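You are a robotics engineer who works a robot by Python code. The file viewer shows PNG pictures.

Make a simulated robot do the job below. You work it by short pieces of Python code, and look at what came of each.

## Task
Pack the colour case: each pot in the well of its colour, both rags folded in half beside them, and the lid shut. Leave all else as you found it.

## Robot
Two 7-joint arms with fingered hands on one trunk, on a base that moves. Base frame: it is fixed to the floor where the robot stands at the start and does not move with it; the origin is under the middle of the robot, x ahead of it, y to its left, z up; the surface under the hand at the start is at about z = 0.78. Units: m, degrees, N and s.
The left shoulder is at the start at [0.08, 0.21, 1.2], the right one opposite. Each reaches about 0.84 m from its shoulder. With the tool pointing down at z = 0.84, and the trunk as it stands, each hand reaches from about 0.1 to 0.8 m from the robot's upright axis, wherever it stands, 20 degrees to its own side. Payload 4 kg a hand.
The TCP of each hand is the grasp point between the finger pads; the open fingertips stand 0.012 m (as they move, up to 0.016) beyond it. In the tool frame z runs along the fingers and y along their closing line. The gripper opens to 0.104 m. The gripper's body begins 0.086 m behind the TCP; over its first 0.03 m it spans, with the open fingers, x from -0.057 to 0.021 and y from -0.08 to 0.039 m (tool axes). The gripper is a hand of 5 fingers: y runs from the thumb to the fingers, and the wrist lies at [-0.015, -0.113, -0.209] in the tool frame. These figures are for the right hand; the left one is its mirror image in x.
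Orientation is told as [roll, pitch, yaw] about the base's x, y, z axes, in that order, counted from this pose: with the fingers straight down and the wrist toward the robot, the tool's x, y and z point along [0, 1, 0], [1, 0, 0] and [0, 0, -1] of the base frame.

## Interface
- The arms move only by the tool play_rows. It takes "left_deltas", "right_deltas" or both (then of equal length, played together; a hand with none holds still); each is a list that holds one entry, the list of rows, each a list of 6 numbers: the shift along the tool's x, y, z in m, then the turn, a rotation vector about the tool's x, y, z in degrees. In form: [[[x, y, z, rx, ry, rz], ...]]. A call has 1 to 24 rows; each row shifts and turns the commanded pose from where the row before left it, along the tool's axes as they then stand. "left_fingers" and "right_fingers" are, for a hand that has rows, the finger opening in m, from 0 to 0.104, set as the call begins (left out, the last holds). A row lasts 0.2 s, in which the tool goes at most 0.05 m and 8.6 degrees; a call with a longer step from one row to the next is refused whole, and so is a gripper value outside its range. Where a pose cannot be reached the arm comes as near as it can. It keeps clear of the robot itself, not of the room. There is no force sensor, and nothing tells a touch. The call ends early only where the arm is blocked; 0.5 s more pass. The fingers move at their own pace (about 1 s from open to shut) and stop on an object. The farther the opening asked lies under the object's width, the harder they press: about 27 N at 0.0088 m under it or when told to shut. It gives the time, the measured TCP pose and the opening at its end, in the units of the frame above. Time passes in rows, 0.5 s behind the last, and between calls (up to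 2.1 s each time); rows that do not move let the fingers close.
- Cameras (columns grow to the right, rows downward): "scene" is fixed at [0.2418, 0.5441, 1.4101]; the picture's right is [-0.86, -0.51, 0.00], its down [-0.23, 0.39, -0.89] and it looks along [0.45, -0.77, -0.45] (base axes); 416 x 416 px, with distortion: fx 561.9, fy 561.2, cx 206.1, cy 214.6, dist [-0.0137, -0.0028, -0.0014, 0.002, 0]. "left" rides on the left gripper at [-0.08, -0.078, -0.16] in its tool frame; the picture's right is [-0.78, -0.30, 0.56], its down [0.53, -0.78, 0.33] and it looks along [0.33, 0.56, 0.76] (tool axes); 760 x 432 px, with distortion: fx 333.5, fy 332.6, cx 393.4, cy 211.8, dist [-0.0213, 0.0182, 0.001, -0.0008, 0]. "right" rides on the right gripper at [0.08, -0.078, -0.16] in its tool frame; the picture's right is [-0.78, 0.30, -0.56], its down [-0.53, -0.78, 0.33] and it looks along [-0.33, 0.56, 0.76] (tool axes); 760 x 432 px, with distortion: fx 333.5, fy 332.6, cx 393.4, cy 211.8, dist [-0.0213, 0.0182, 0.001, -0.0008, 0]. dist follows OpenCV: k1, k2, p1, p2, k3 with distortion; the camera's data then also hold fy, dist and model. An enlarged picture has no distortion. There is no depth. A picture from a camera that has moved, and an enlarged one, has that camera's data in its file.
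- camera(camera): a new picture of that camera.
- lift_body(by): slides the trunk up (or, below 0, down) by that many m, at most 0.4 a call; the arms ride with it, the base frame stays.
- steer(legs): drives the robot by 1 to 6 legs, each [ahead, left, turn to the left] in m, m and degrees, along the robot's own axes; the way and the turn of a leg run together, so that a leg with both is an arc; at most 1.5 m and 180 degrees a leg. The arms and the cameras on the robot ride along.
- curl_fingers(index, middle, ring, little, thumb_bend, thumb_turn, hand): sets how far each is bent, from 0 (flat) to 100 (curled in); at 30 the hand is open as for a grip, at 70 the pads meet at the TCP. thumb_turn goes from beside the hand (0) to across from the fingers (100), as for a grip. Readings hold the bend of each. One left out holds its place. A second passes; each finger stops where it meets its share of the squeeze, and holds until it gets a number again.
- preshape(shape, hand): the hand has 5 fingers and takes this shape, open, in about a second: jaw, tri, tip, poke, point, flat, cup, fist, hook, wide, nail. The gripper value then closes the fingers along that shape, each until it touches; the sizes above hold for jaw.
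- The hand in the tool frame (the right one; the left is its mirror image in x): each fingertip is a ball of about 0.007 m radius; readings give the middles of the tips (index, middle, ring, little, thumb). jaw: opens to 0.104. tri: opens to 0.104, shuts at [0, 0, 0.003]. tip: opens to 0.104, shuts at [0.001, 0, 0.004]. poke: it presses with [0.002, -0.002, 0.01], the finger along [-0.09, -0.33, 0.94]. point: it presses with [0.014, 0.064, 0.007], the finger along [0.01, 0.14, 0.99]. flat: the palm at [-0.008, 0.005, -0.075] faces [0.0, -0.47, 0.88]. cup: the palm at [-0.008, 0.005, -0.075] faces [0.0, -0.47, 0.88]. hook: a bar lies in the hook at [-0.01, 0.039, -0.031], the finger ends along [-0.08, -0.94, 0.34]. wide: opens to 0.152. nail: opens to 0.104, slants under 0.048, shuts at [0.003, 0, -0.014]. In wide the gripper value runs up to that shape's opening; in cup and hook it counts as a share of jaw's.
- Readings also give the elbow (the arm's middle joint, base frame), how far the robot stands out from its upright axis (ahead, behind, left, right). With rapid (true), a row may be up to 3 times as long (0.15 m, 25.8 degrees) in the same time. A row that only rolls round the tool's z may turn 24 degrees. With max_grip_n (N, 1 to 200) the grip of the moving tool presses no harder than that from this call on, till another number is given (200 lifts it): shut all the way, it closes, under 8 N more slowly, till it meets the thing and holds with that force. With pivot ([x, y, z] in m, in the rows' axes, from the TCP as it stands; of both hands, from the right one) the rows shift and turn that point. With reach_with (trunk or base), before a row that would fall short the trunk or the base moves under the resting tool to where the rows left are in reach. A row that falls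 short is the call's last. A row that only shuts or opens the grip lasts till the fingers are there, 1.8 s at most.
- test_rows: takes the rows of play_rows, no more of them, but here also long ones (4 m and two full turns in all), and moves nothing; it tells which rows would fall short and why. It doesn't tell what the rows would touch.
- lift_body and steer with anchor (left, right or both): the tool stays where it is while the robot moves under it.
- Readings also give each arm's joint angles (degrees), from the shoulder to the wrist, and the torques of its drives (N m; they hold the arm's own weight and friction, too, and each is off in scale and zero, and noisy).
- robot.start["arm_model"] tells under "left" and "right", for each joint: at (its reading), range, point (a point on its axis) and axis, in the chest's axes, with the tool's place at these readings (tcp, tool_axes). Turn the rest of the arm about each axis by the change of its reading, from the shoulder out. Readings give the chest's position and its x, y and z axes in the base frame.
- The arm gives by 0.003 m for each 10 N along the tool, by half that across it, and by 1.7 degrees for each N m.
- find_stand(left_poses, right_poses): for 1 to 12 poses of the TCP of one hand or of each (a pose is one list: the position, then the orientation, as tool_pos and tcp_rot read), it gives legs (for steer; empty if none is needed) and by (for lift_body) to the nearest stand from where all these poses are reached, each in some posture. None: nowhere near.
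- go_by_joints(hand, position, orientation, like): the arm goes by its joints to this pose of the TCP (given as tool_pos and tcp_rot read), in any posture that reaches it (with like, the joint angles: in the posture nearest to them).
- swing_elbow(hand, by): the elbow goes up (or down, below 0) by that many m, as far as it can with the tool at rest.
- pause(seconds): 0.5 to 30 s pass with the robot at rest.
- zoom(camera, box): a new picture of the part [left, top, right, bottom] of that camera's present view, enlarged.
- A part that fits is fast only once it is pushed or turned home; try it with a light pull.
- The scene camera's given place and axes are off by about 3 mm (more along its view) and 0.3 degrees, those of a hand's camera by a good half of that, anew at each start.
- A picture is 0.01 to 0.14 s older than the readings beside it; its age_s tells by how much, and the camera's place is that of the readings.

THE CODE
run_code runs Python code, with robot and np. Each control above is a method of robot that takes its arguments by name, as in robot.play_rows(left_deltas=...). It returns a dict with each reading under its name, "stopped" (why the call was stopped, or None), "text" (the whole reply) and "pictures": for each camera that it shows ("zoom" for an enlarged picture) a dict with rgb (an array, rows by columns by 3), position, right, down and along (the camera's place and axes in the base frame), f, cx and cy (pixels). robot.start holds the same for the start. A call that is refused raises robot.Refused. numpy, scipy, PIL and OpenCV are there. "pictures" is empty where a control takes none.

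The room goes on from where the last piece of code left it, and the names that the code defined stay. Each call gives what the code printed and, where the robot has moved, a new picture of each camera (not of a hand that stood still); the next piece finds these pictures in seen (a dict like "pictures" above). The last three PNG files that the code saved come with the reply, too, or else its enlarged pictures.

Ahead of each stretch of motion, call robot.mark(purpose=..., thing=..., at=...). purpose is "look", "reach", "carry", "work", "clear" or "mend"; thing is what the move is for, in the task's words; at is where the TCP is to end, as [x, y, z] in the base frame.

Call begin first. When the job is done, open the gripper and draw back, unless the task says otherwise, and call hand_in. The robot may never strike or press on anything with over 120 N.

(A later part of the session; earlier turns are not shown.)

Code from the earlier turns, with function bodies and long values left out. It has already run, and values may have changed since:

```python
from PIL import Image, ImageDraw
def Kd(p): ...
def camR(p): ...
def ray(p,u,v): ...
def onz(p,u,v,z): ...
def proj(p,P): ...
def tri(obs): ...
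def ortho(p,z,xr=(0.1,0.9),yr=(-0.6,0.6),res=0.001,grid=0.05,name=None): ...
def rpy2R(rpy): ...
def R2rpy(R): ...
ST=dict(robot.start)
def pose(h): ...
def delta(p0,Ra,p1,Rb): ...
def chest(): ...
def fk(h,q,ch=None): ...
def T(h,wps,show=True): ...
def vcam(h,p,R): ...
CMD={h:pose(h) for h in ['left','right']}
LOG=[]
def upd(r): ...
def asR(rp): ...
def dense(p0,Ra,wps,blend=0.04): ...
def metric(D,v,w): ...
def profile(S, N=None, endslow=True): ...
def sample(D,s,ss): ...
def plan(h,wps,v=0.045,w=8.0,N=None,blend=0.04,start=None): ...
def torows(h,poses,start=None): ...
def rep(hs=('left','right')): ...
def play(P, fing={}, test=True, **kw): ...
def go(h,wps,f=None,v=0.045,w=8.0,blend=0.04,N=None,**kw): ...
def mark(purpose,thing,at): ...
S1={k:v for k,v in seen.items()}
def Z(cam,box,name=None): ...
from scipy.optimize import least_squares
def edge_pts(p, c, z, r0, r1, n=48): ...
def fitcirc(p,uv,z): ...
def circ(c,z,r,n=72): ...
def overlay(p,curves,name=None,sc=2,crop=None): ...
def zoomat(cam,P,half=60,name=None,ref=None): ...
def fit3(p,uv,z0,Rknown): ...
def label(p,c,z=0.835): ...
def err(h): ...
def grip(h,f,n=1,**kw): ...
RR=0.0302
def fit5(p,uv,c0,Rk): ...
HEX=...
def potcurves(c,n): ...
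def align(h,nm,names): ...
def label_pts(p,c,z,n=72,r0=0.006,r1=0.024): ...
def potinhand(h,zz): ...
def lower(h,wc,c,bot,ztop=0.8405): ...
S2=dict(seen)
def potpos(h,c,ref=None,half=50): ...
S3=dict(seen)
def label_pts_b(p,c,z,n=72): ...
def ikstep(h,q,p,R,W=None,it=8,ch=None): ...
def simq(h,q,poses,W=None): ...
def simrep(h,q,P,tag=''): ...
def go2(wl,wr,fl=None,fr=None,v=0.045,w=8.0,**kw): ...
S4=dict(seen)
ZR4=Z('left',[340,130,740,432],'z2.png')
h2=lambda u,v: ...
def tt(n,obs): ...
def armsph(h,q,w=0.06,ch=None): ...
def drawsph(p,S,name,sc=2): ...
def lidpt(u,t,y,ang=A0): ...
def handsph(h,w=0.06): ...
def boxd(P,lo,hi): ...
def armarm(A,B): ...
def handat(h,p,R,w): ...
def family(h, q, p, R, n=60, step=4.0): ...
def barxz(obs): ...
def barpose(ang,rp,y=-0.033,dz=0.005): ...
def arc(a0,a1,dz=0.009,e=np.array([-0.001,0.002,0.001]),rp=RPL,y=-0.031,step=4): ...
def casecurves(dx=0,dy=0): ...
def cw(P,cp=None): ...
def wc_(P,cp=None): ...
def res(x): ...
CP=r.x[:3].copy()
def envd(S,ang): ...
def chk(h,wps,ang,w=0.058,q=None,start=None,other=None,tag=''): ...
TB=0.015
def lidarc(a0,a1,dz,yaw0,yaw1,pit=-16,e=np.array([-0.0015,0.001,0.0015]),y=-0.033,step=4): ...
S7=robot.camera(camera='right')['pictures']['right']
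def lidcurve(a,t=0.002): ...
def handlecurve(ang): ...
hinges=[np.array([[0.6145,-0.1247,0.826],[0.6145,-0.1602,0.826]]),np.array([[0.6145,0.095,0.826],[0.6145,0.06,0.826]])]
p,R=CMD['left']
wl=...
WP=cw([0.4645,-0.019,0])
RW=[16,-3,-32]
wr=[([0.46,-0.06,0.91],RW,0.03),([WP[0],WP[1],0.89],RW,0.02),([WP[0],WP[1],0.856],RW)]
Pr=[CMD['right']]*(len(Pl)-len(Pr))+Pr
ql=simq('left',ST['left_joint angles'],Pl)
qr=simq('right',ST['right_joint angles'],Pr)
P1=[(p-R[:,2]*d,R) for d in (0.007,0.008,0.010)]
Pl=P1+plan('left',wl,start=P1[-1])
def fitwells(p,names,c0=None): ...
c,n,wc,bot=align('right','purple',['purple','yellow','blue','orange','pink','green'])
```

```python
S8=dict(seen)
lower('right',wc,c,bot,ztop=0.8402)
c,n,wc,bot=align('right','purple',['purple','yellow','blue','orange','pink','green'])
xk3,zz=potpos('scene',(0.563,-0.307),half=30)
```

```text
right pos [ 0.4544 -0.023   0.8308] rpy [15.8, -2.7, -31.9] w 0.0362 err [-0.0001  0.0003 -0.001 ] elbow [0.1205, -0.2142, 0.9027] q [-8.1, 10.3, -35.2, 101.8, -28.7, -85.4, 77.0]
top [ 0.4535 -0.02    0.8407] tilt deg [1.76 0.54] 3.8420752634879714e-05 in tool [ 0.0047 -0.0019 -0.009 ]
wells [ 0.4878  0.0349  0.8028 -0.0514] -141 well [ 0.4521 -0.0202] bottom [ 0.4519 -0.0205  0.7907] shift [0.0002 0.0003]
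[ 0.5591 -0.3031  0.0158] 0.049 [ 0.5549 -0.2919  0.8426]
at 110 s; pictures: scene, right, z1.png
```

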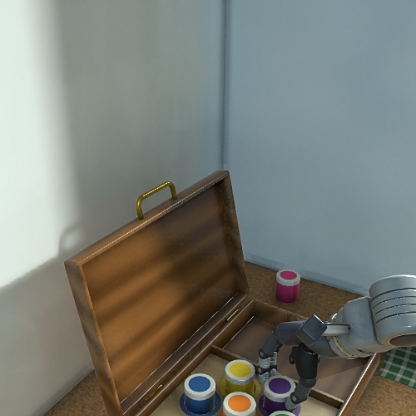

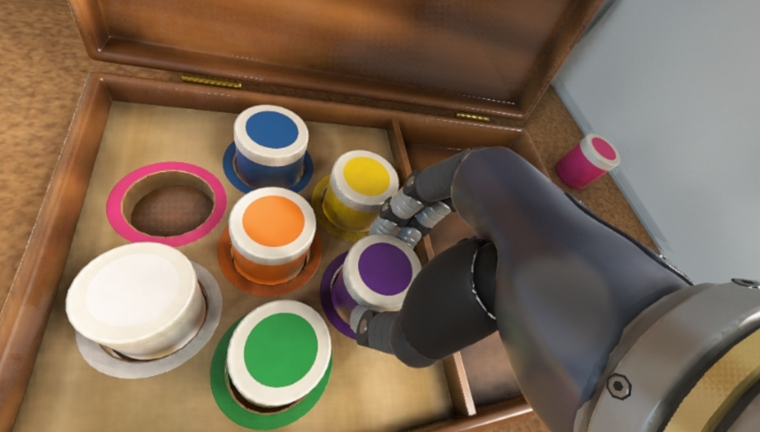

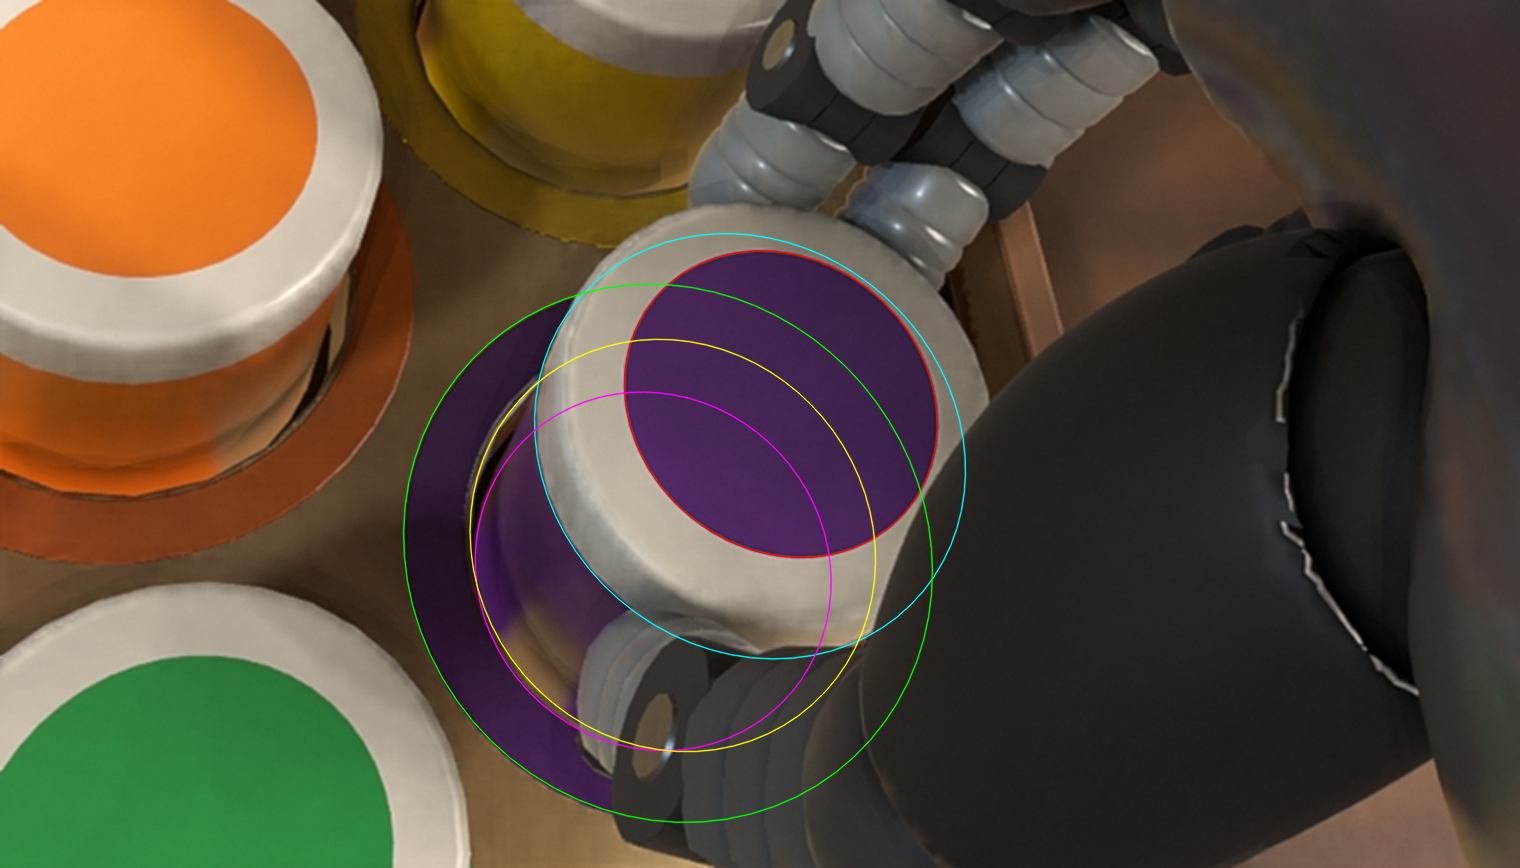

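```python
CP=np.array([-0.0115,-0.0045,-3.0])
mark('clear','purple pot',CMD['right'][0]+[0,0,0.06])
grip('right',0.055)
wp=[(CMD['right'][0]+[0,0,0.06],RW,0.025),([0.52,-0.25,0.91],[2,0,-20],0.06),([0.562,-0.306,0.875],[-2,0,-15])]
q,s=chk('right',wp+[([0.562,-0.306,0.824],[-2,0,-15])],102,0.064)
WK=cw([0.5303,0.095,0]); print(WK)
wk=[([0.56,-0.304,0.89],[-2,0,-15],0.03),([0.50,-0.15,0.91],[-2,0,5],0.06),([WK[0],WK[1],0.90],[-2,0,27],0.025),([WK[0],WK[1],0.856],[-2,0,27])]
chk('right',wk,102,0.04,q=q,start=s)
mark('reach','pink pot',[0.562,-0.306,0.824])
go('right',wp,f=0.064)
xk3,zz=potpos('right',(0.561,-0.305),half=60)
```

```text
grip right 0.0548 [[0.0094, 0.0339, 0.0041], [-0.0084, 0.0349, 0.004], [-0.0248, -0.0071, -0.0563], [-0.0372, -0.0079, -0.0622], [0.0003, -0.0361, 0.0033]] [49.0, 49.0, 95.0, 97.0, 49.0, 100.0] None
 [ 25.  25. -19.  85.   0. -72.   9.] elbow [ 0.17 -0.26  0.92] {'back': 0.124, 'right': 0.021, 'table': 0.03, 'case': 0.003, 'lid': 0.044} arms 0.132 miss 0.0
[0.52539829 0.08847849 0.        ]
 [-12.  38. -35.  77.   7. -74.  20.] elbow [ 0.25 -0.18  0.95] {'back': 0.129, 'right': 0.022, 'table': 0.039, 'case': 0.02, 'lid': 0.027} arms 0.101 miss 0.0
right pos [ 0.5624 -0.3062  0.8756] rpy [-2.1, 0.0, -14.9] w 0.0626 err [ 0.0004 -0.0002  0.0006] elbow [0.1924, -0.2694, 0.9291] q [24.8, 28.7, -18.1, 90.5, 1.5, -81.3, 8.6]
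[ 0.5597 -0.3032  0.0155] 0.035 [ 0.56   -0.304   0.8336]
at 115 s; pictures: scene, right, 244_zoom.png
```

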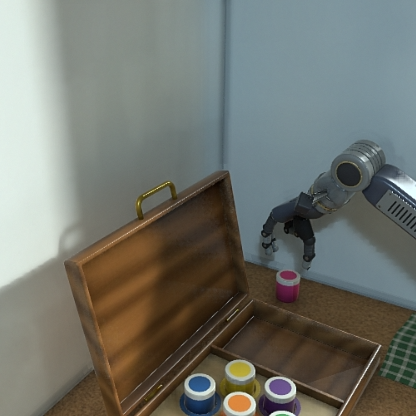

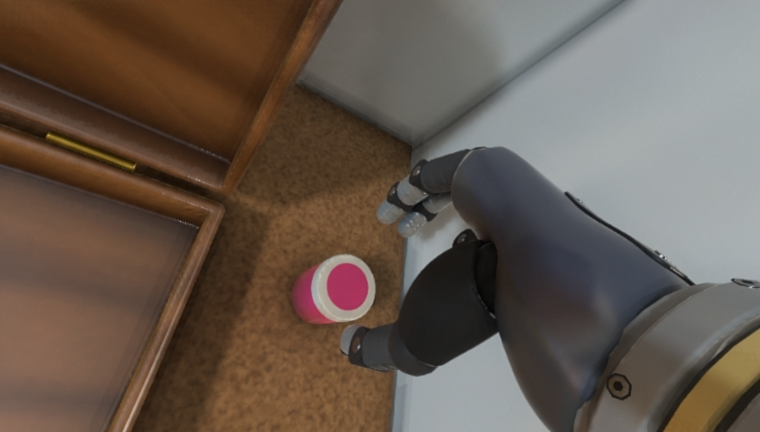

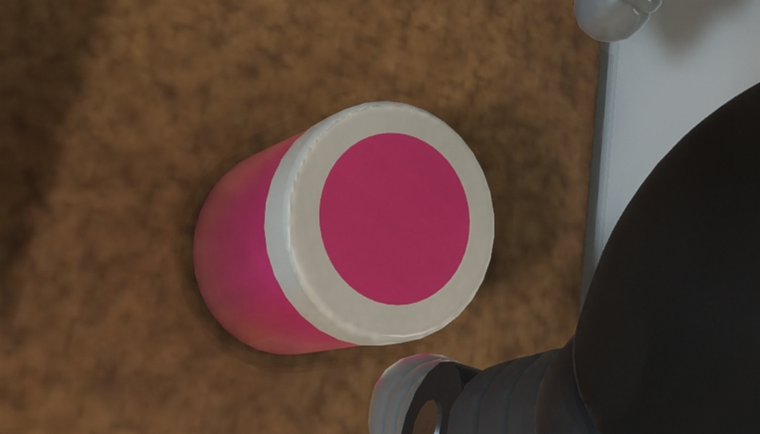

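```python
go('right',[(np.array([0.561,-0.3065,0.824])-err('right'),[-2,0,-15])],v=0.025)
grip('right',0.0,max_grip_n=14)
assert 0.03<ST['right_width']<0.046
mark('carry','pink pot',[WK[0],WK[1],0.829])
wk=[([0.56,-0.304,0.89],[-2,0,-15],0.03),([0.50,-0.15,0.915],[-2,0,5],0.06),([WK[0],WK[1],0.905],[-2,0,27],0.022),([WK[0],WK[1],0.857],[-2,0,27])]
go('right',wk)
c,n,wc,bot=align('right','pink',['pink','white','orange','green'])
```

```text
right pos [ 0.5602 -0.3066  0.8245] rpy [-2.2, -0.1, -14.9] w 0.0626 err [-0.0004 -0.0003  0.0011] elbow [0.1716, -0.258, 0.9205] q [25.0, 23.8, -18.3, 86.3, 0.1, -72.5, 8.5]
grip right 0.0374 [[0.0083, 0.0221, 0.0037], [-0.0092, 0.0248, 0.0044], [-0.0256, -0.0066, -0.0572], [-0.0362, -0.0079, -0.063], [-0.0001, -0.0292, 0.0031]] [57.0, 56.0, 96.0, 97.0, 54.0, 100.0] None
right pos [0.5249 0.0869 0.8567] rpy [-1.9, 0.1, 27.0] w 0.0363 err [-0.0005 -0.0016 -0.0003] elbow [0.2473, -0.1879, 0.955] q [-11.8, 37.6, -35.5, 78.2, 7.1, -74.9, 20.6]
top [0.5238 0.0881 0.8678] tilt deg [ 1.09 -0.93] 4.057264616497223e-05 in tool [ 0.0012 -0.0005 -0.0111]
wells [ 0.4876  0.0364  0.803  -0.0461] -78 well [0.523  0.0917] bottom [0.5228 0.0889 0.8178] shift [0.0002 0.0028]
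at 121 s; pictures: scene, right, z1.png
```

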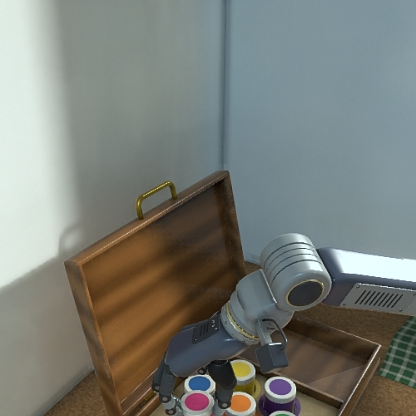

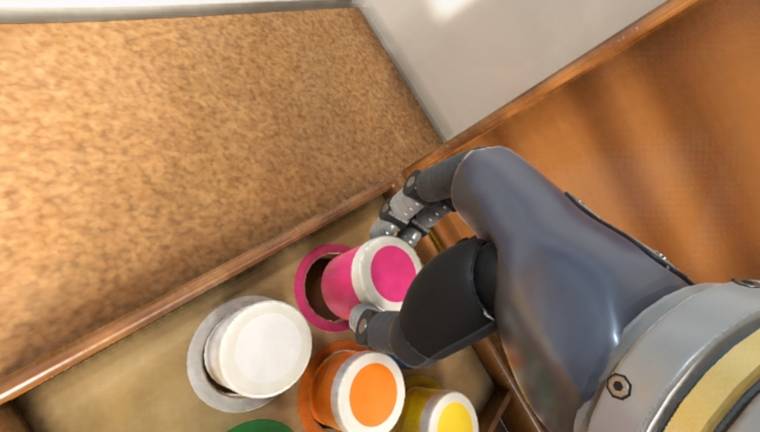

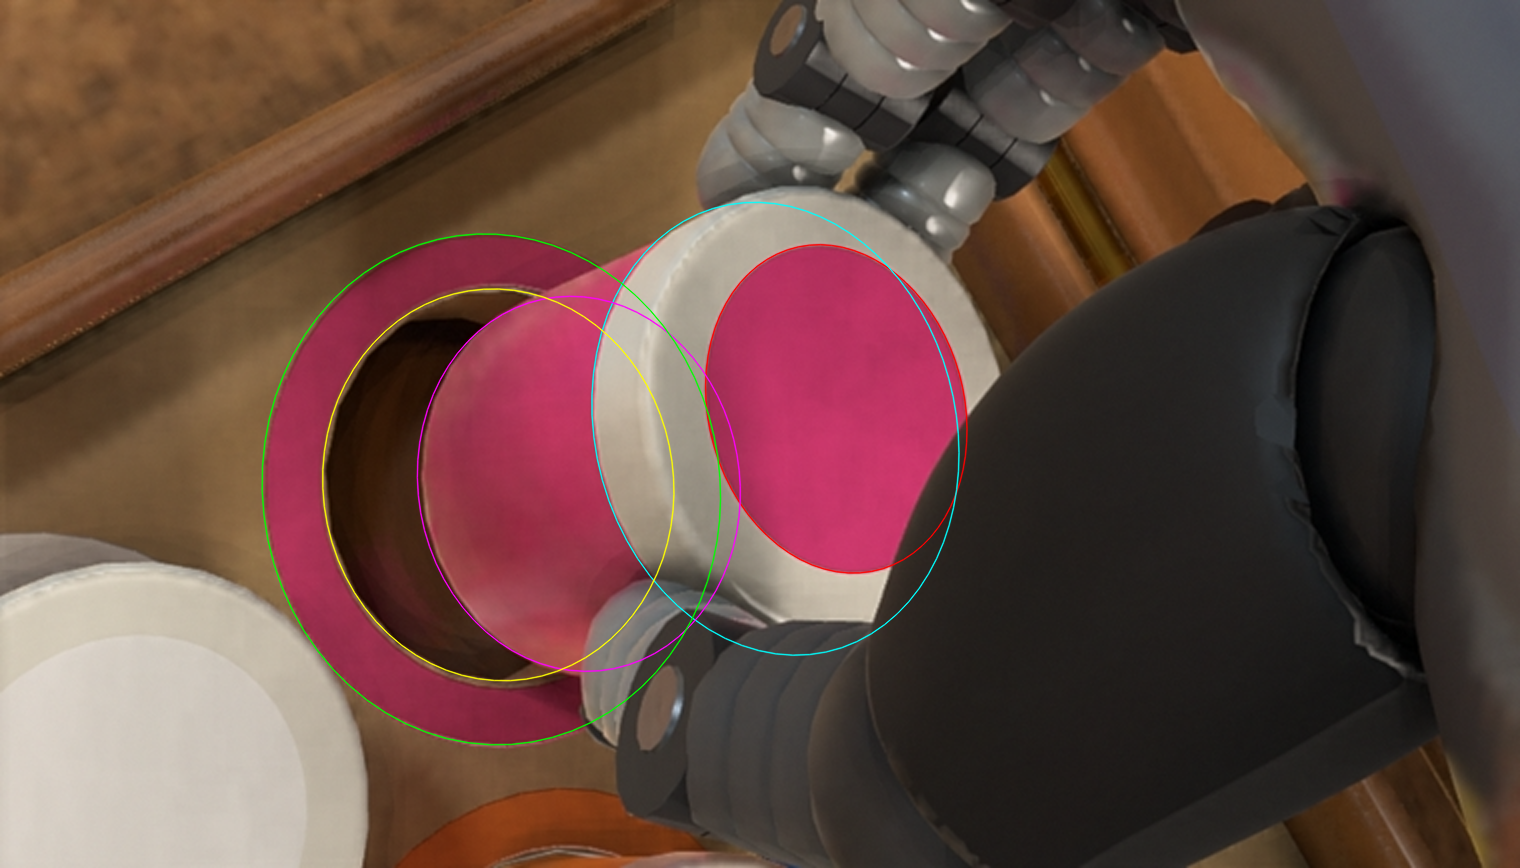

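```python
lower('right',wc,c,bot,ztop=0.8395)
c,n,wc,bot=align('right','pink',['pink','white','orange','green'])
L8=robot.camera(camera='left')['pictures']['left']
ZR8=Z('left',[340,130,740,432],'z2.png')
im=np.hstack([ortho(p,0.784,xr=(0.12,0.39),yr=(0.06,0.34),res=0.0006,grid=0.02) for p in (S1['left'],ZR4,ZR8)])
Image.fromarray(im).save('z3.png')
```

```text
right pos [0.5261 0.0922 0.8281] rpy [-1.9, 0.1, 27.0] w 0.0354 err [ 0.0008  0.0006 -0.0006] elbow [0.2419, -0.1893, 0.9474] q [-12.4, 35.8, -35.9, 74.8, 5.9, -70.1, 21.3]
top [0.5225 0.0903 0.8384] tilt deg [0.69 0.09] 2.6797909119302687e-05 in tool [-0.0004 -0.0041 -0.0103]
wells [ 0.4861  0.0349  0.8042 -0.0472] -44 well [0.5215 0.0901] bottom [0.5219 0.0902 0.7884] shift [-0.0004 -0.0001]
at 123 s; pictures: scene, right, z1.png, z2.png, z3.png
```

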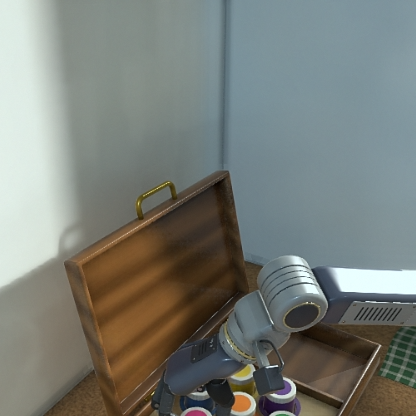

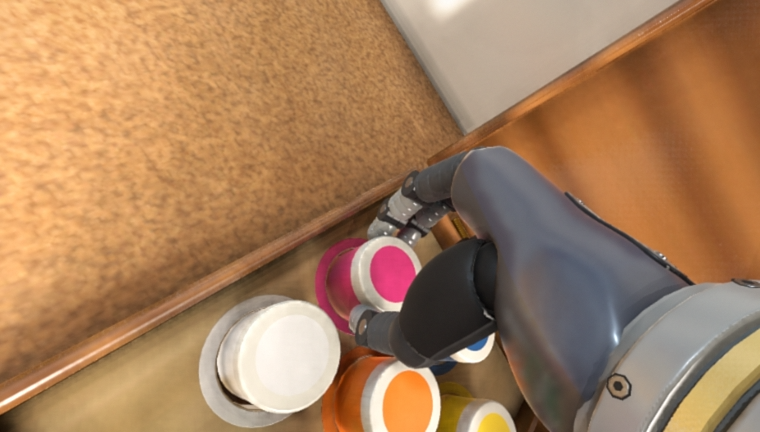

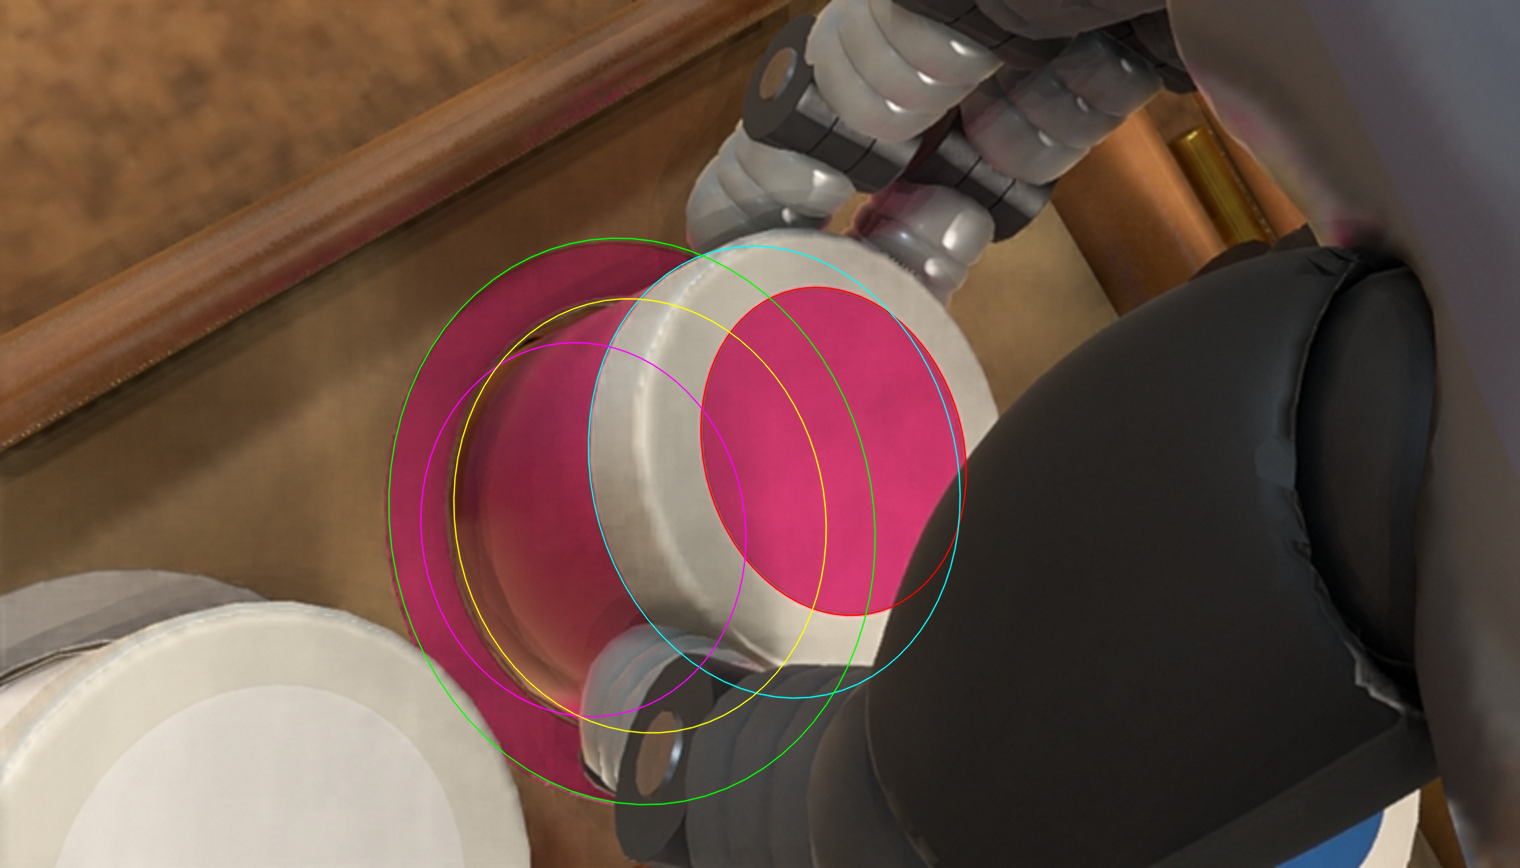

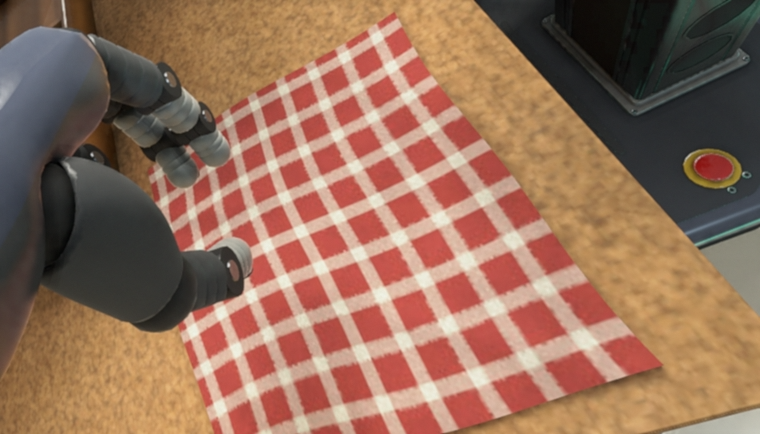

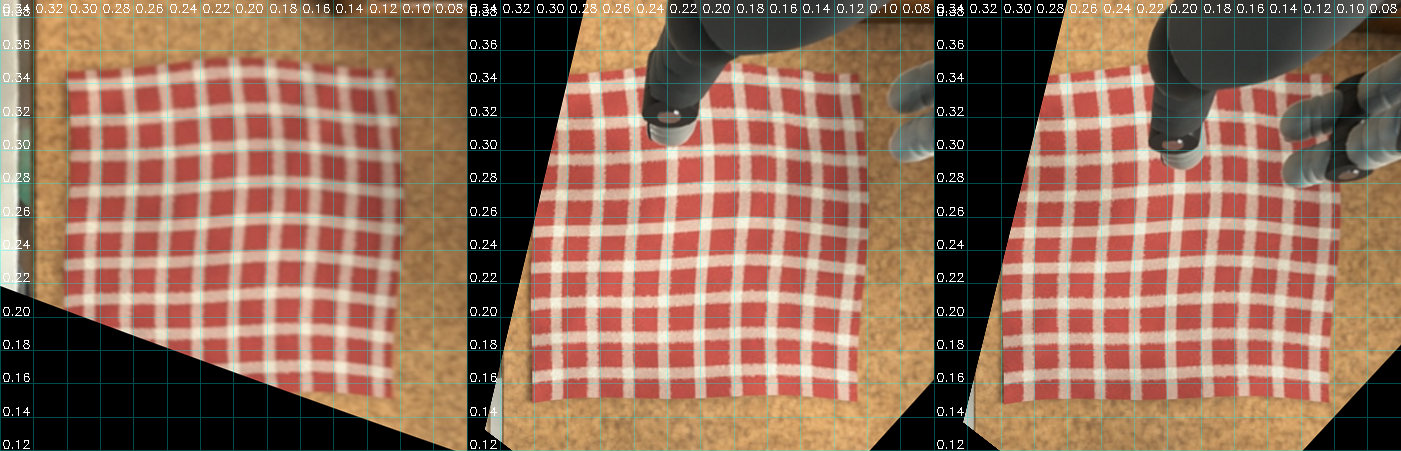

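```python
qL=ST['left_joint angles']; sL=CMD['left']; LS=[]
seq={'edge':[([0.25,0.127,0.83],[0,0,-90]),([0.25,0.127,0.793],[0,0,-90])],
'fold':[([0.25,0.15,0.86],[0,0,-90]),([0.25,0.21,0.875],[0,0,-90]),([0.25,0.285,0.80],[0,0,-90])],
'end':[([0.27,0.28,0.86],[0,0,-70]),([0.33,0.25,0.85],[0,0,0]),([0.33,0.25,0.795],[0,0,0])],
'carry':[([0.33,0.22,1.03],[0,0,-5]),([0.50,-0.135,1.05],[0,-15,-20]),([0.57,-0.14,0.98],[0,-15,-20])],
'lay':[([0.40,-0.135,0.81],[0,0,-20])],
'gedge':[([0.39,-0.135,0.89],[0,0,-25]),([0.25,-0.2,0.86],[0,0,-90]),([0.25,-0.2,0.793],[0,0,-90])]}
far=np.array([[5,5,5,0.01]])
for k,wps in seq.items():
    LS.append((k,[armsph('left',x,0.02) for x in simq('left',qL,plan('left',wps,start=sL,v=0.03,w=6))]))
    qL,sL=chk('left',wps,102,0.02,q=qL,start=sL,other=far,tag=k)
for tg,rp in [([0.33,-0.29,0.88],[0,0,-10]),([0.58,-0.31,0.88],[0,0,-35]),([0.62,-0.305,1.12],[0,-35,-15]),([0.60,-0.31,0.86],[0,-10,-20]),([0.55,-0.31,1.2],[0,-45,-15]),([0.66,-0.315,0.86],[-4,-15,-15])]:
    wps=[(CMD['right'][0]+[0,0,0.065],CMD['right'][1],0.025),([0.50,-0.25,0.92],[0,0,-10],0.06),(tg,rp)]
    q,s=chk('right',wps,102,0.05,other=far,tag=str(tg)); S=armsph('right',q,0.05)
    print('    ',{k:min(armarm(S,x) for x in v) for k,v in LS})
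```

```text
edge [ 106.   39. -127.  118.   63.  -74.  -64.] elbow [0.01 0.4  0.98] {'back': 0.425, 'right': 0.457, 'table': -0.001, 'case': 0.07, 'lid': 0.306} arms 7.664 miss 0.0
fold [ 107.   64. -117.  107.   95.  -72.  -91.] elbow [-0.02  0.47  1.08] {'back': 0.427, 'right': 0.46, 'table': 0.006, 'case': 0.071, 'lid': 0.307} arms 7.653 miss 0.0
end [ 107.   57. -137.  124.    7.  -51.   51.] elbow [-0.01  0.46  1.05] {'back': 0.363, 'right': 0.533, 'table': 0.001, 'case': 0.084, 'lid': 0.253} arms 7.643 miss 0.0
carry [ -1.  82. -90.  77.  35. -64.  70.] elbow [0.38 0.23 1.16] {'back': 0.134, 'right': 0.19, 'table': 0.01, 'case': 0.084, 'lid': 0.024} arms 7.513 miss 0.0
lay [  -5.   64. -102.   87.   27.  -72.   87.] elbow [0.35 0.21 1.07] {'back': 0.14, 'right': 0.182, 'table': 0.016, 'case': -0.026, 'lid': 0.029} arms 7.592 miss 0.0
gedge [ -10.   69. -111.   88.   51.  -35.   27.] elbow [0.36 0.18 1.1 ] {'back': 0.294, 'right': 0.13, 'table': -0.001, 'case': -0.017, 'lid': 0.146} arms 7.623 miss 0.0
[0.33, -0.29, 0.88] [ 39. -13.  -8. 135.  11. -87. -18.] elbow [ 0.01 -0.16  0.91] {'back': 0.163, 'right': 0.035, 'table': 0.043, 'case': 0.001, 'lid': 0.035} arms 7.726 miss 0.0
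     {'edge': 0.25, 'fold': 0.254, 'end': 0.303, 'carry': 0.124, 'lay': 0.027, 'gedge': -0.016}
[0.58, -0.31, 0.88] [ 19.  33. -18.  84. -10. -85.  32.] elbow [ 0.22 -0.26  0.94] {'back': 0.113, 'right': 0.015, 'table': 0.043, 'case': 0.001, 'lid': 0.035} arms 7.726 miss 0.0
     {'edge': 0.267, 'fold': 0.274, 'end': 0.332, 'carry': 0.008, 'lay': -0.001, 'gedge': -0.043}
[0.62, -0.305, 1.12] [ 23.  43. -17. 104.  -1. -75.  13.] elbow [ 0.25 -0.29  0.97] {'back': 0.092, 'right': 0.018, 'table': 0.043, 'case': 0.001, 'lid': 0.035} arms 7.726 miss 0.0
     {'edge': 0.297, 'fold': 0.304, 'end': 0.354, 'carry': 0.032, 'lay': 0.012, 'gedge': -0.019}
[0.6, -0.31, 0.86] [ 23.  26. -19.  86.  -5. -65.  17.] elbow [ 0.18 -0.26  0.92] {'back': 0.097, 'right': 0.019, 'table': 0.043, 'case': 0.001, 'lid': 0.035} arms 7.726 miss 0.0
     {'edge': 0.267, 'fold': 0.272, 'end': 0.334, 'carry': 0.021, 'lay': 0.005, 'gedge': -0.018}
[0.55, -0.31, 1.2] [ 26.  45. -14. 121.   2. -83.  10.] elbow [ 0.26 -0.3   0.98] {'back': 0.163, 'right': 0.007, 'table': 0.043, 'case': 0.001, 'lid': 0.035} arms 7.726 miss 0.0
     {'edge': 0.311, 'fold': 0.318, 'end': 0.36, 'carry': 0.044, 'lay': 0.021, 'gedge': -0.005}
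[0.66, -0.315, 0.86] [ 21.  33. -20.  73.  -6. -55.  16.] elbow [ 0.22 -0.27  0.94] {'back': 0.04, 'right': 0.019, 'table': 0.043, 'case': 0.001, 'lid': 0.035} arms 7.726 miss 0.0
     {'edge': 0.273, 'fold': 0.279, 'end': 0.338, 'carry': 0.012, 'lay': 0.003, 'gedge': -0.038}
at 123 s; pictures: none, as the robot has not moved
```

```python
wr=[(CMD['right'][0]+[0,0,0.065],CMD['right'][1],0.025),([0.45,-0.2,0.92],[0,0,0],0.08),([0.36,-0.295,0.90],[0,0,-12])]
chk('right',wr,102,0.05)
mark('clear','pink pot',CMD['right'][0]+[0,0,0.065])
grip('right',0.052)
EP=np.array([0.251,0.122,0.793])
mark('reach','red rag',EP)
go2([([0.251,0.135,0.85],[0,0,-90],0.03),(EP+[0,0,0.012],[0,0,-90])],wr,fl=0.034)
print(ST['left_fingertips'],ST['left_joint torques'])
zz=zoomat('left',EP,80,'z1.png')
```

```text
[ 36.  -3. -11. 132.   7. -93. -10.] elbow [ 0.05 -0.19  0.9 ] {'back': 0.163, 'right': 0.03, 'table': 0.043, 'case': 0.001, 'lid': 0.035} arms 0.093 miss 0.0
grip right 0.0519 [[0.0085, 0.0326, 0.0037], [-0.0079, 0.0324, 0.0043], [-0.0249, -0.0068, -0.0566], [-0.0372, -0.0085, -0.0618], [0.0002, -0.0337, 0.003]] [50.0, 50.0, 96.0, 97.0, 50.0, 100.0] None
left pos [0.251  0.1211 0.8057] rpy [-0.1, 0.0, -89.7] w 0.0345 err [ 0.     -0.0009  0.0007] elbow [0.0526, 0.4446, 1.0164] q [93.3, 49.8, -125.5, 120.7, 68.3, -63.3, -55.4]
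right pos [ 0.3602 -0.2949  0.9001] rpy [0.0, 0.2, -12.0] w 0.0519 err [0.0002 0.0001 0.0001] elbow [0.0507, -0.1912, 0.9007] q [35.1, -2.7, -10.3, 132.7, 7.4, -93.9, -10.1]
[[-0.0087, 0.0241, 0.0037], [0.0092, 0.0236, 0.0037], [0.0247, -0.0066, -0.0552], [0.0361, -0.0085, -0.0622], [-0.0006, -0.0246, 0.0031]] [0.18, 6.73, 3.54, 6.27, 0.83, 0.22, 0.0]
at 129 s; pictures: scene, right, left, z1.png
```

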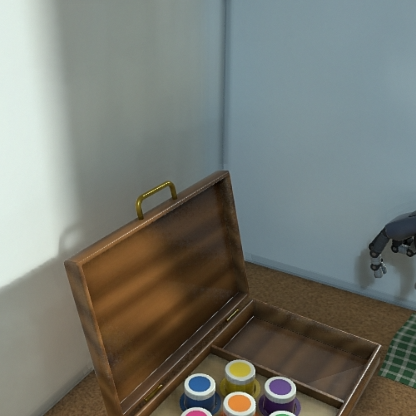

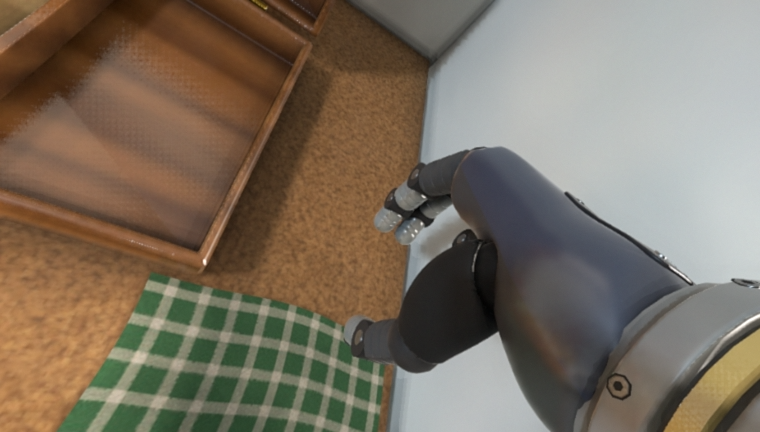

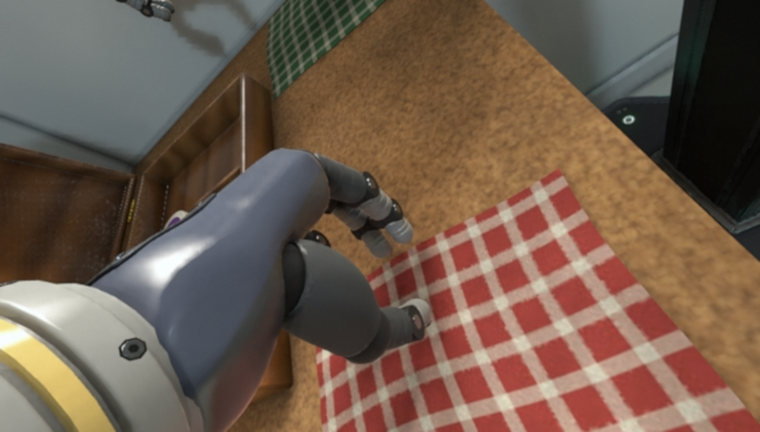

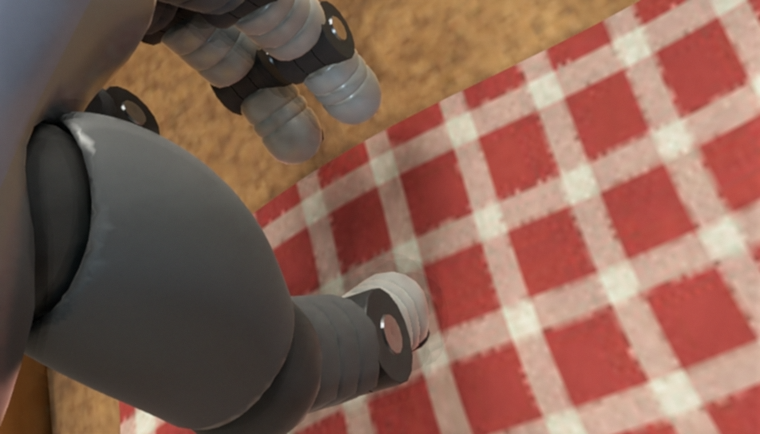

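```python
S9=dict(seen)
mark('reach','red rag',[0.251,0.126,0.793])
go('left',[([0.251,0.127,0.7925],[0,0,-90])],v=0.008)
print(ST['left_fingertips'],ST['left_joint torques'])
zz=zoomat('left',EP,70,'z1.png')
Image.fromarray(np.hstack([ortho(p,0.784,xr=(0.12,0.42),yr=(-0.42,-0.14),res=0.0006,grid=0.02) for p in (S9['right'],S2['left'],S3['left'])])).save('z2.png')
```

```text
left pos [0.2507 0.1253 0.795 ] rpy [-0.1, 0.0, -89.7] w 0.0345 err [-0.0003 -0.0017  0.0025] elbow [0.0609, 0.4549, 1.0288] q [91.3, 52.9, -127.4, 118.7, 70.2, -58.3, -56.4]
[[-0.0087, 0.0241, 0.0037], [0.0092, 0.0236, 0.0037], [0.0247, -0.0066, -0.0552], [0.0361, -0.0085, -0.0622], [-0.0006, -0.0246, 0.0031]] [0.32, 6.39, 3.92, 6.12, 0.85, 0.26, -0.03]
at 130 s; pictures: scene, left, z1.png, z2.png
```

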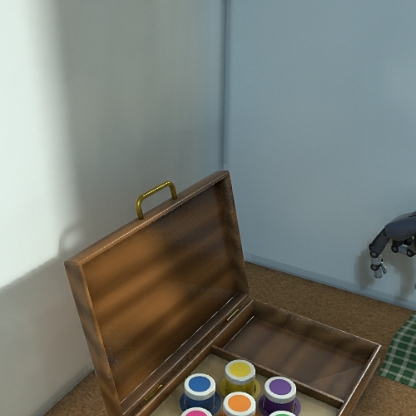

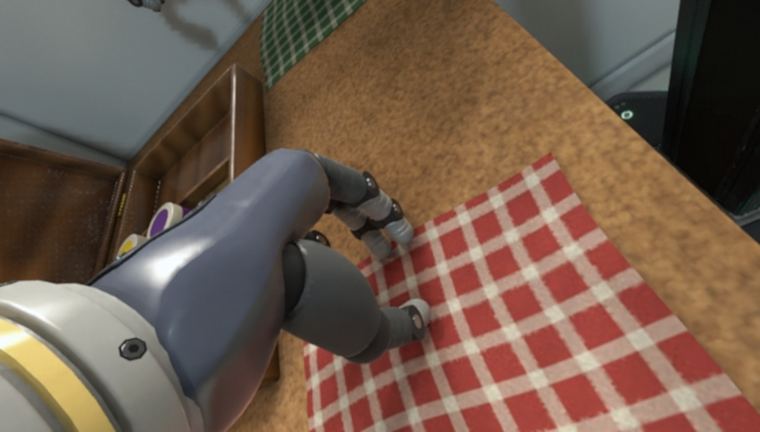

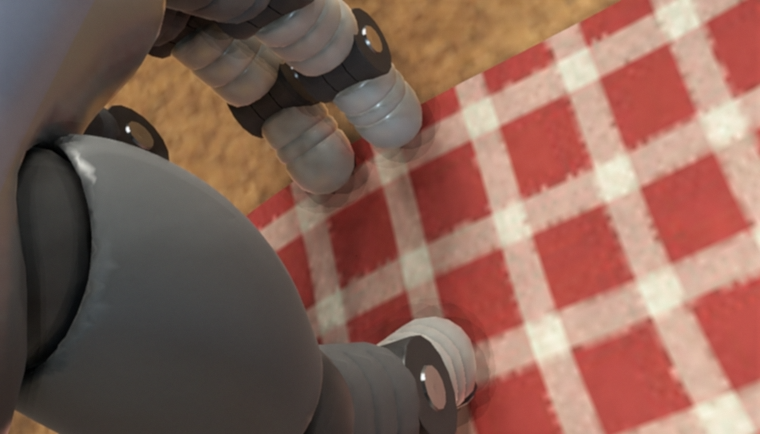

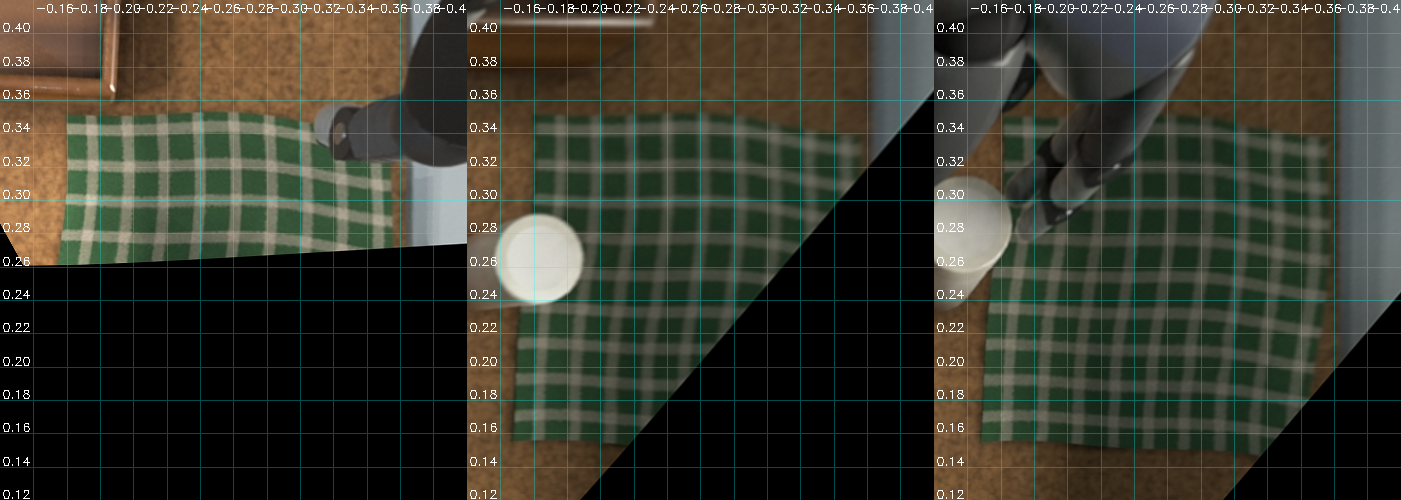

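```python
go('left',[([0.251,0.128,0.789],[0,0,-90])],v=0.008,N=1)
print(ST['left_fingertips'],ST['left_joint torques'])
zz=zoomat('left',EP,70,'z1.png')
```

```text
left pos [0.2517 0.1256 0.7917] rpy [0.0, -0.2, -89.6] w 0.0341 err [ 0.0007 -0.0024  0.0027] elbow [0.0583, 0.4572, 1.0293] q [91.6, 52.9, -127.8, 118.4, 70.3, -58.0, -56.9]
[[-0.0087, 0.0241, 0.0037], [0.0092, 0.0236, 0.0037], [0.0247, -0.0066, -0.0552], [0.0361, -0.0085, -0.0622], [-0.0006, -0.0246, 0.0031]] [0.22, 7.21, 2.96, 4.53, 0.34, 0.03, -0.1]
at 130 s; pictures: scene, z1.png
```

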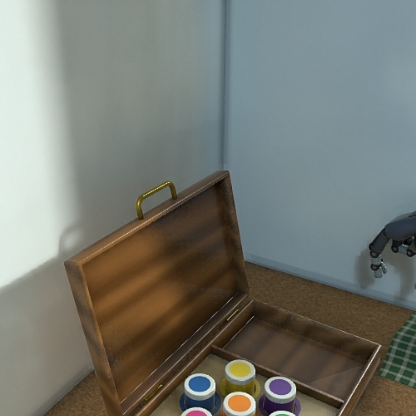

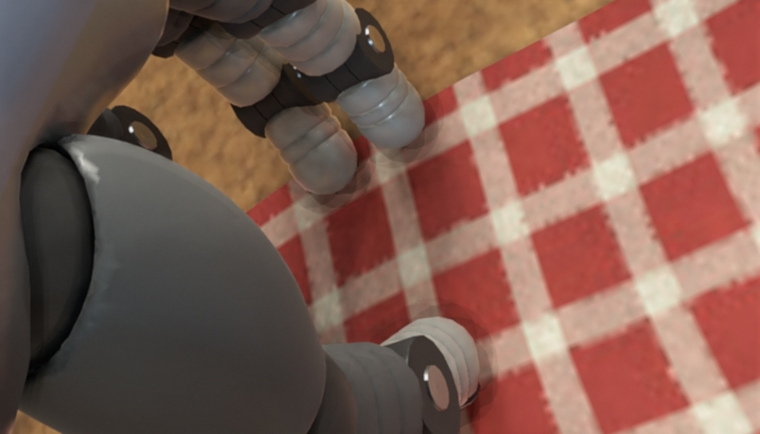

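```python
mark('work','red rag',[0.251,0.128,0.792])
grip('left',0.0,max_grip_n=20); rep(['left']); print(ST['left_joint torques'])
zz=zoomat('left',EP,100,'z1.png')
```

```text
grip left 0.0225 [[-0.0089, 0.0209, 0.0056], [0.009, 0.0162, 0.0037], [0.0247, -0.0066, -0.0552], [0.0361, -0.0085, -0.0622], [0.0002, -0.0179, 0.0033]] [59.0, 63.0, 95.0, 96.0, 61.0, 100.0] None
left pos [0.2503 0.1245 0.7937] rpy [-0.1, -0.4, -89.6] w 0.0225 err [-0.0007 -0.0035  0.0047] elbow [0.0583, 0.4572, 1.0293] q [91.6, 52.8, -127.7, 118.4, 70.5, -57.9, -56.9]
[0.57, 8.68, 2.9, 4.08, -0.09, -0.23, -0.11]
at 131 s; pictures: scene, left, z1.png
```

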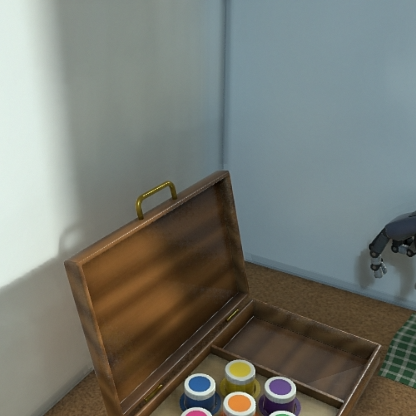

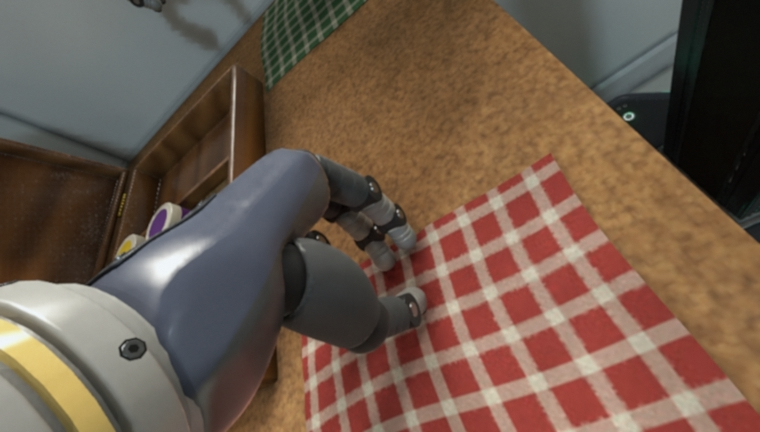

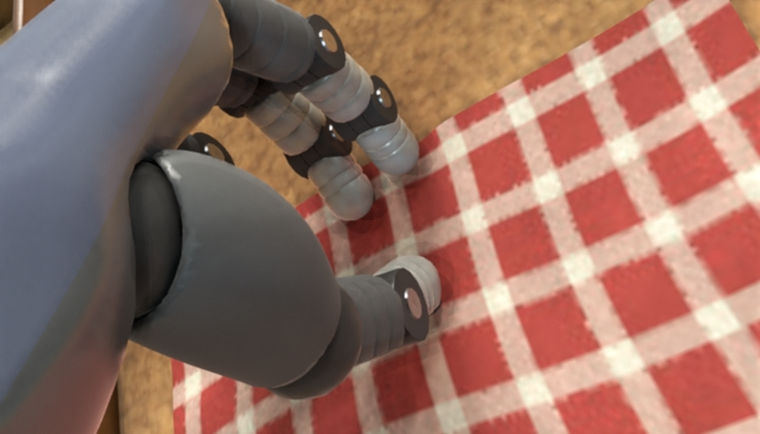

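```python
r=robot.camera(camera='left'); print(r['text'])
z2=zoomat('left',EP,70,'z1.png')
Image.fromarray(np.hstack([ortho(p,0.783,xr=(0.13,0.37),yr=(0.06,0.26),res=0.0004,grid=0.02) for p in (S9['left'],r['pictures']['left'])])).save('z2.png')
print(LOG[-1])
```

```text
taken
time: 130.7
left_tool_pos: [0.2503, 0.1245, 0.7937]
left_tcp_rot: [-0.1, -0.4, -89.6]
left_width: 0.0225
left_shape: tri
left_bend: [59.0, 63.0, 95.0, 96.0, 61.0, 100.0]
left_fingertips: [[-0.0089, 0.0209, 0.0056], [0.009, 0.0162, 0.0037], [0.0247, -0.0066, -0.0552], [0.0361, -0.0085, -0.0622], [0.0002, -0.0179, 0.0033]]
left_joint angles: [91.6, 52.8, -127.7, 118.4, 70.5, -57.9, -56.9]
left_joint torques: [0.57, 8.68, 2.9, 4.08, -0.09, -0.23, -0.11]
left_elbow: [0.0583, 0.4572, 1.0293]
right_tool_pos: [0.3602, -0.2953, 0.9]
right_tcp_rot: [0.1, 0.2, -12.0]
right_width: 0.0519
right_shape: tri
right_bend: [50.0, 50.0, 95.0, 96.0, 50.0, 100.0]
right_fingertips: [[0.0085, 0.0326, 0.0037], [-0.0079, 0.0324, 0.0043], [-0.0248, -0.0064, -0.0552], [-0.036, -0.0081, -0.0616], [0.0002, -0.0337, 0.003]]
right_joint angles: [35.1, -2.8, -10.3, 132.7, 7.4, -93.8, -10.2]
right_joint torques: [-0.2, 3.52, 1.07, 3.74, 0.12, 0.74, 0.0]
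right_elbow: [0.0507, -0.1901, 0.9014]
left joints allow a turn about the tool's z of: [230.0, -30.0]
trunk travel left (down, up): [-0.575, 0.265]
robot x, y, heading: [-0.0017, -0.0024, 0.1]
stands out: [0.426, 0.27, 0.533, 0.361]
chest position: [0.0015, 0.0002, 1.2]
chest axes: [[1.0, -0.0001, -0.0011], [0.0001, 1.0, 0.0001], [0.0011, -0.0001, 1.0]]
at 131 s; pictures: z1.png, z2.png
```

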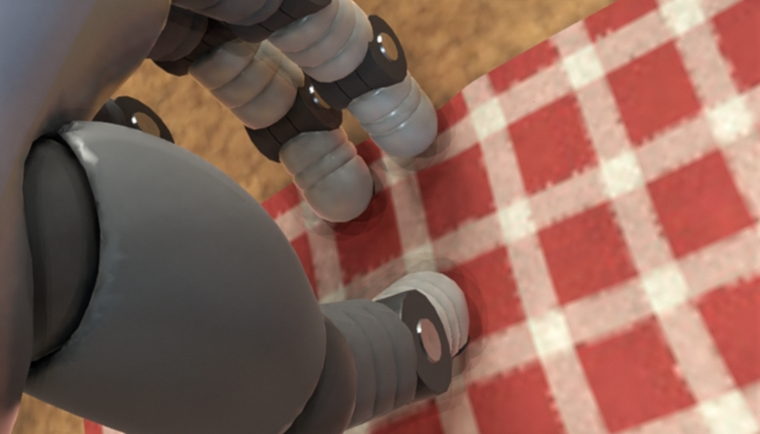

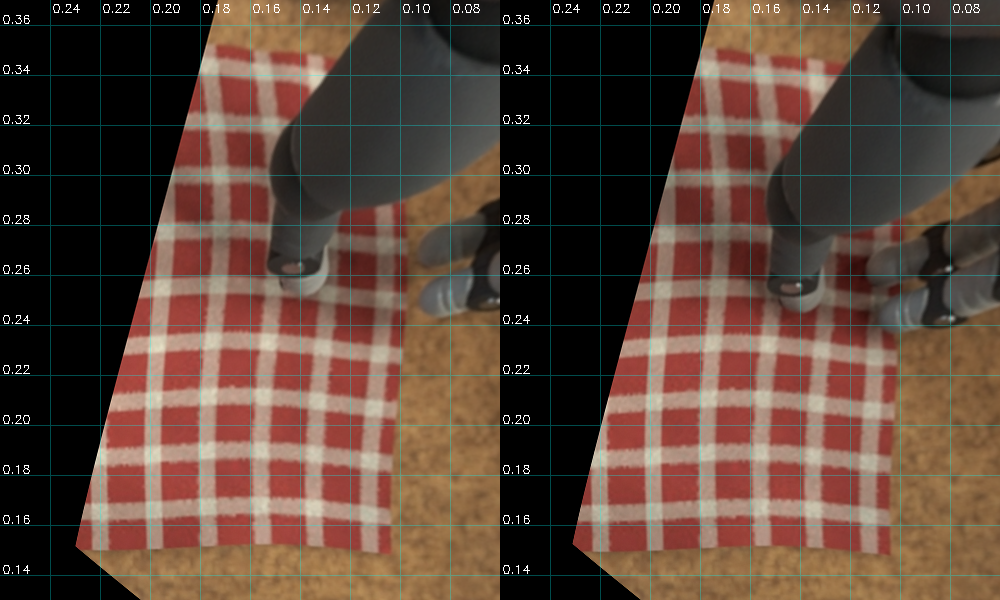

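```python
p,R=CMD['left']
play({'left':[(p+[0,0,0.0015],R)]*4},{'left':0.0},max_grip_n=27); rep(['left'])
print(ST['left_fingertips'],ST['left_joint torques'],ST['time'])
z2=zoomat('left',EP,80,'z1.png')
```

```text
left pos [0.2503 0.1257 0.7927] rpy [0.1, -0.1, -89.7] w 0.0013 err [-0.0007 -0.0023  0.0022] elbow [0.0571, 0.4565, 1.0299] q [91.6, 53.0, -127.7, 118.6, 70.2, -58.1, -56.7]
[[-0.0082, 0.0206, 0.0043], [0.009, 0.0034, 0.0046], [0.0247, -0.0066, -0.0552], [0.0361, -0.0085, -0.0622], [0.0, -0.0051, 0.0039]] [0.14, 7.36, 2.75, 5.51, 0.64, 0.02, 0.05] 132.2
at 132 s; pictures: scene, left, z1.png
```

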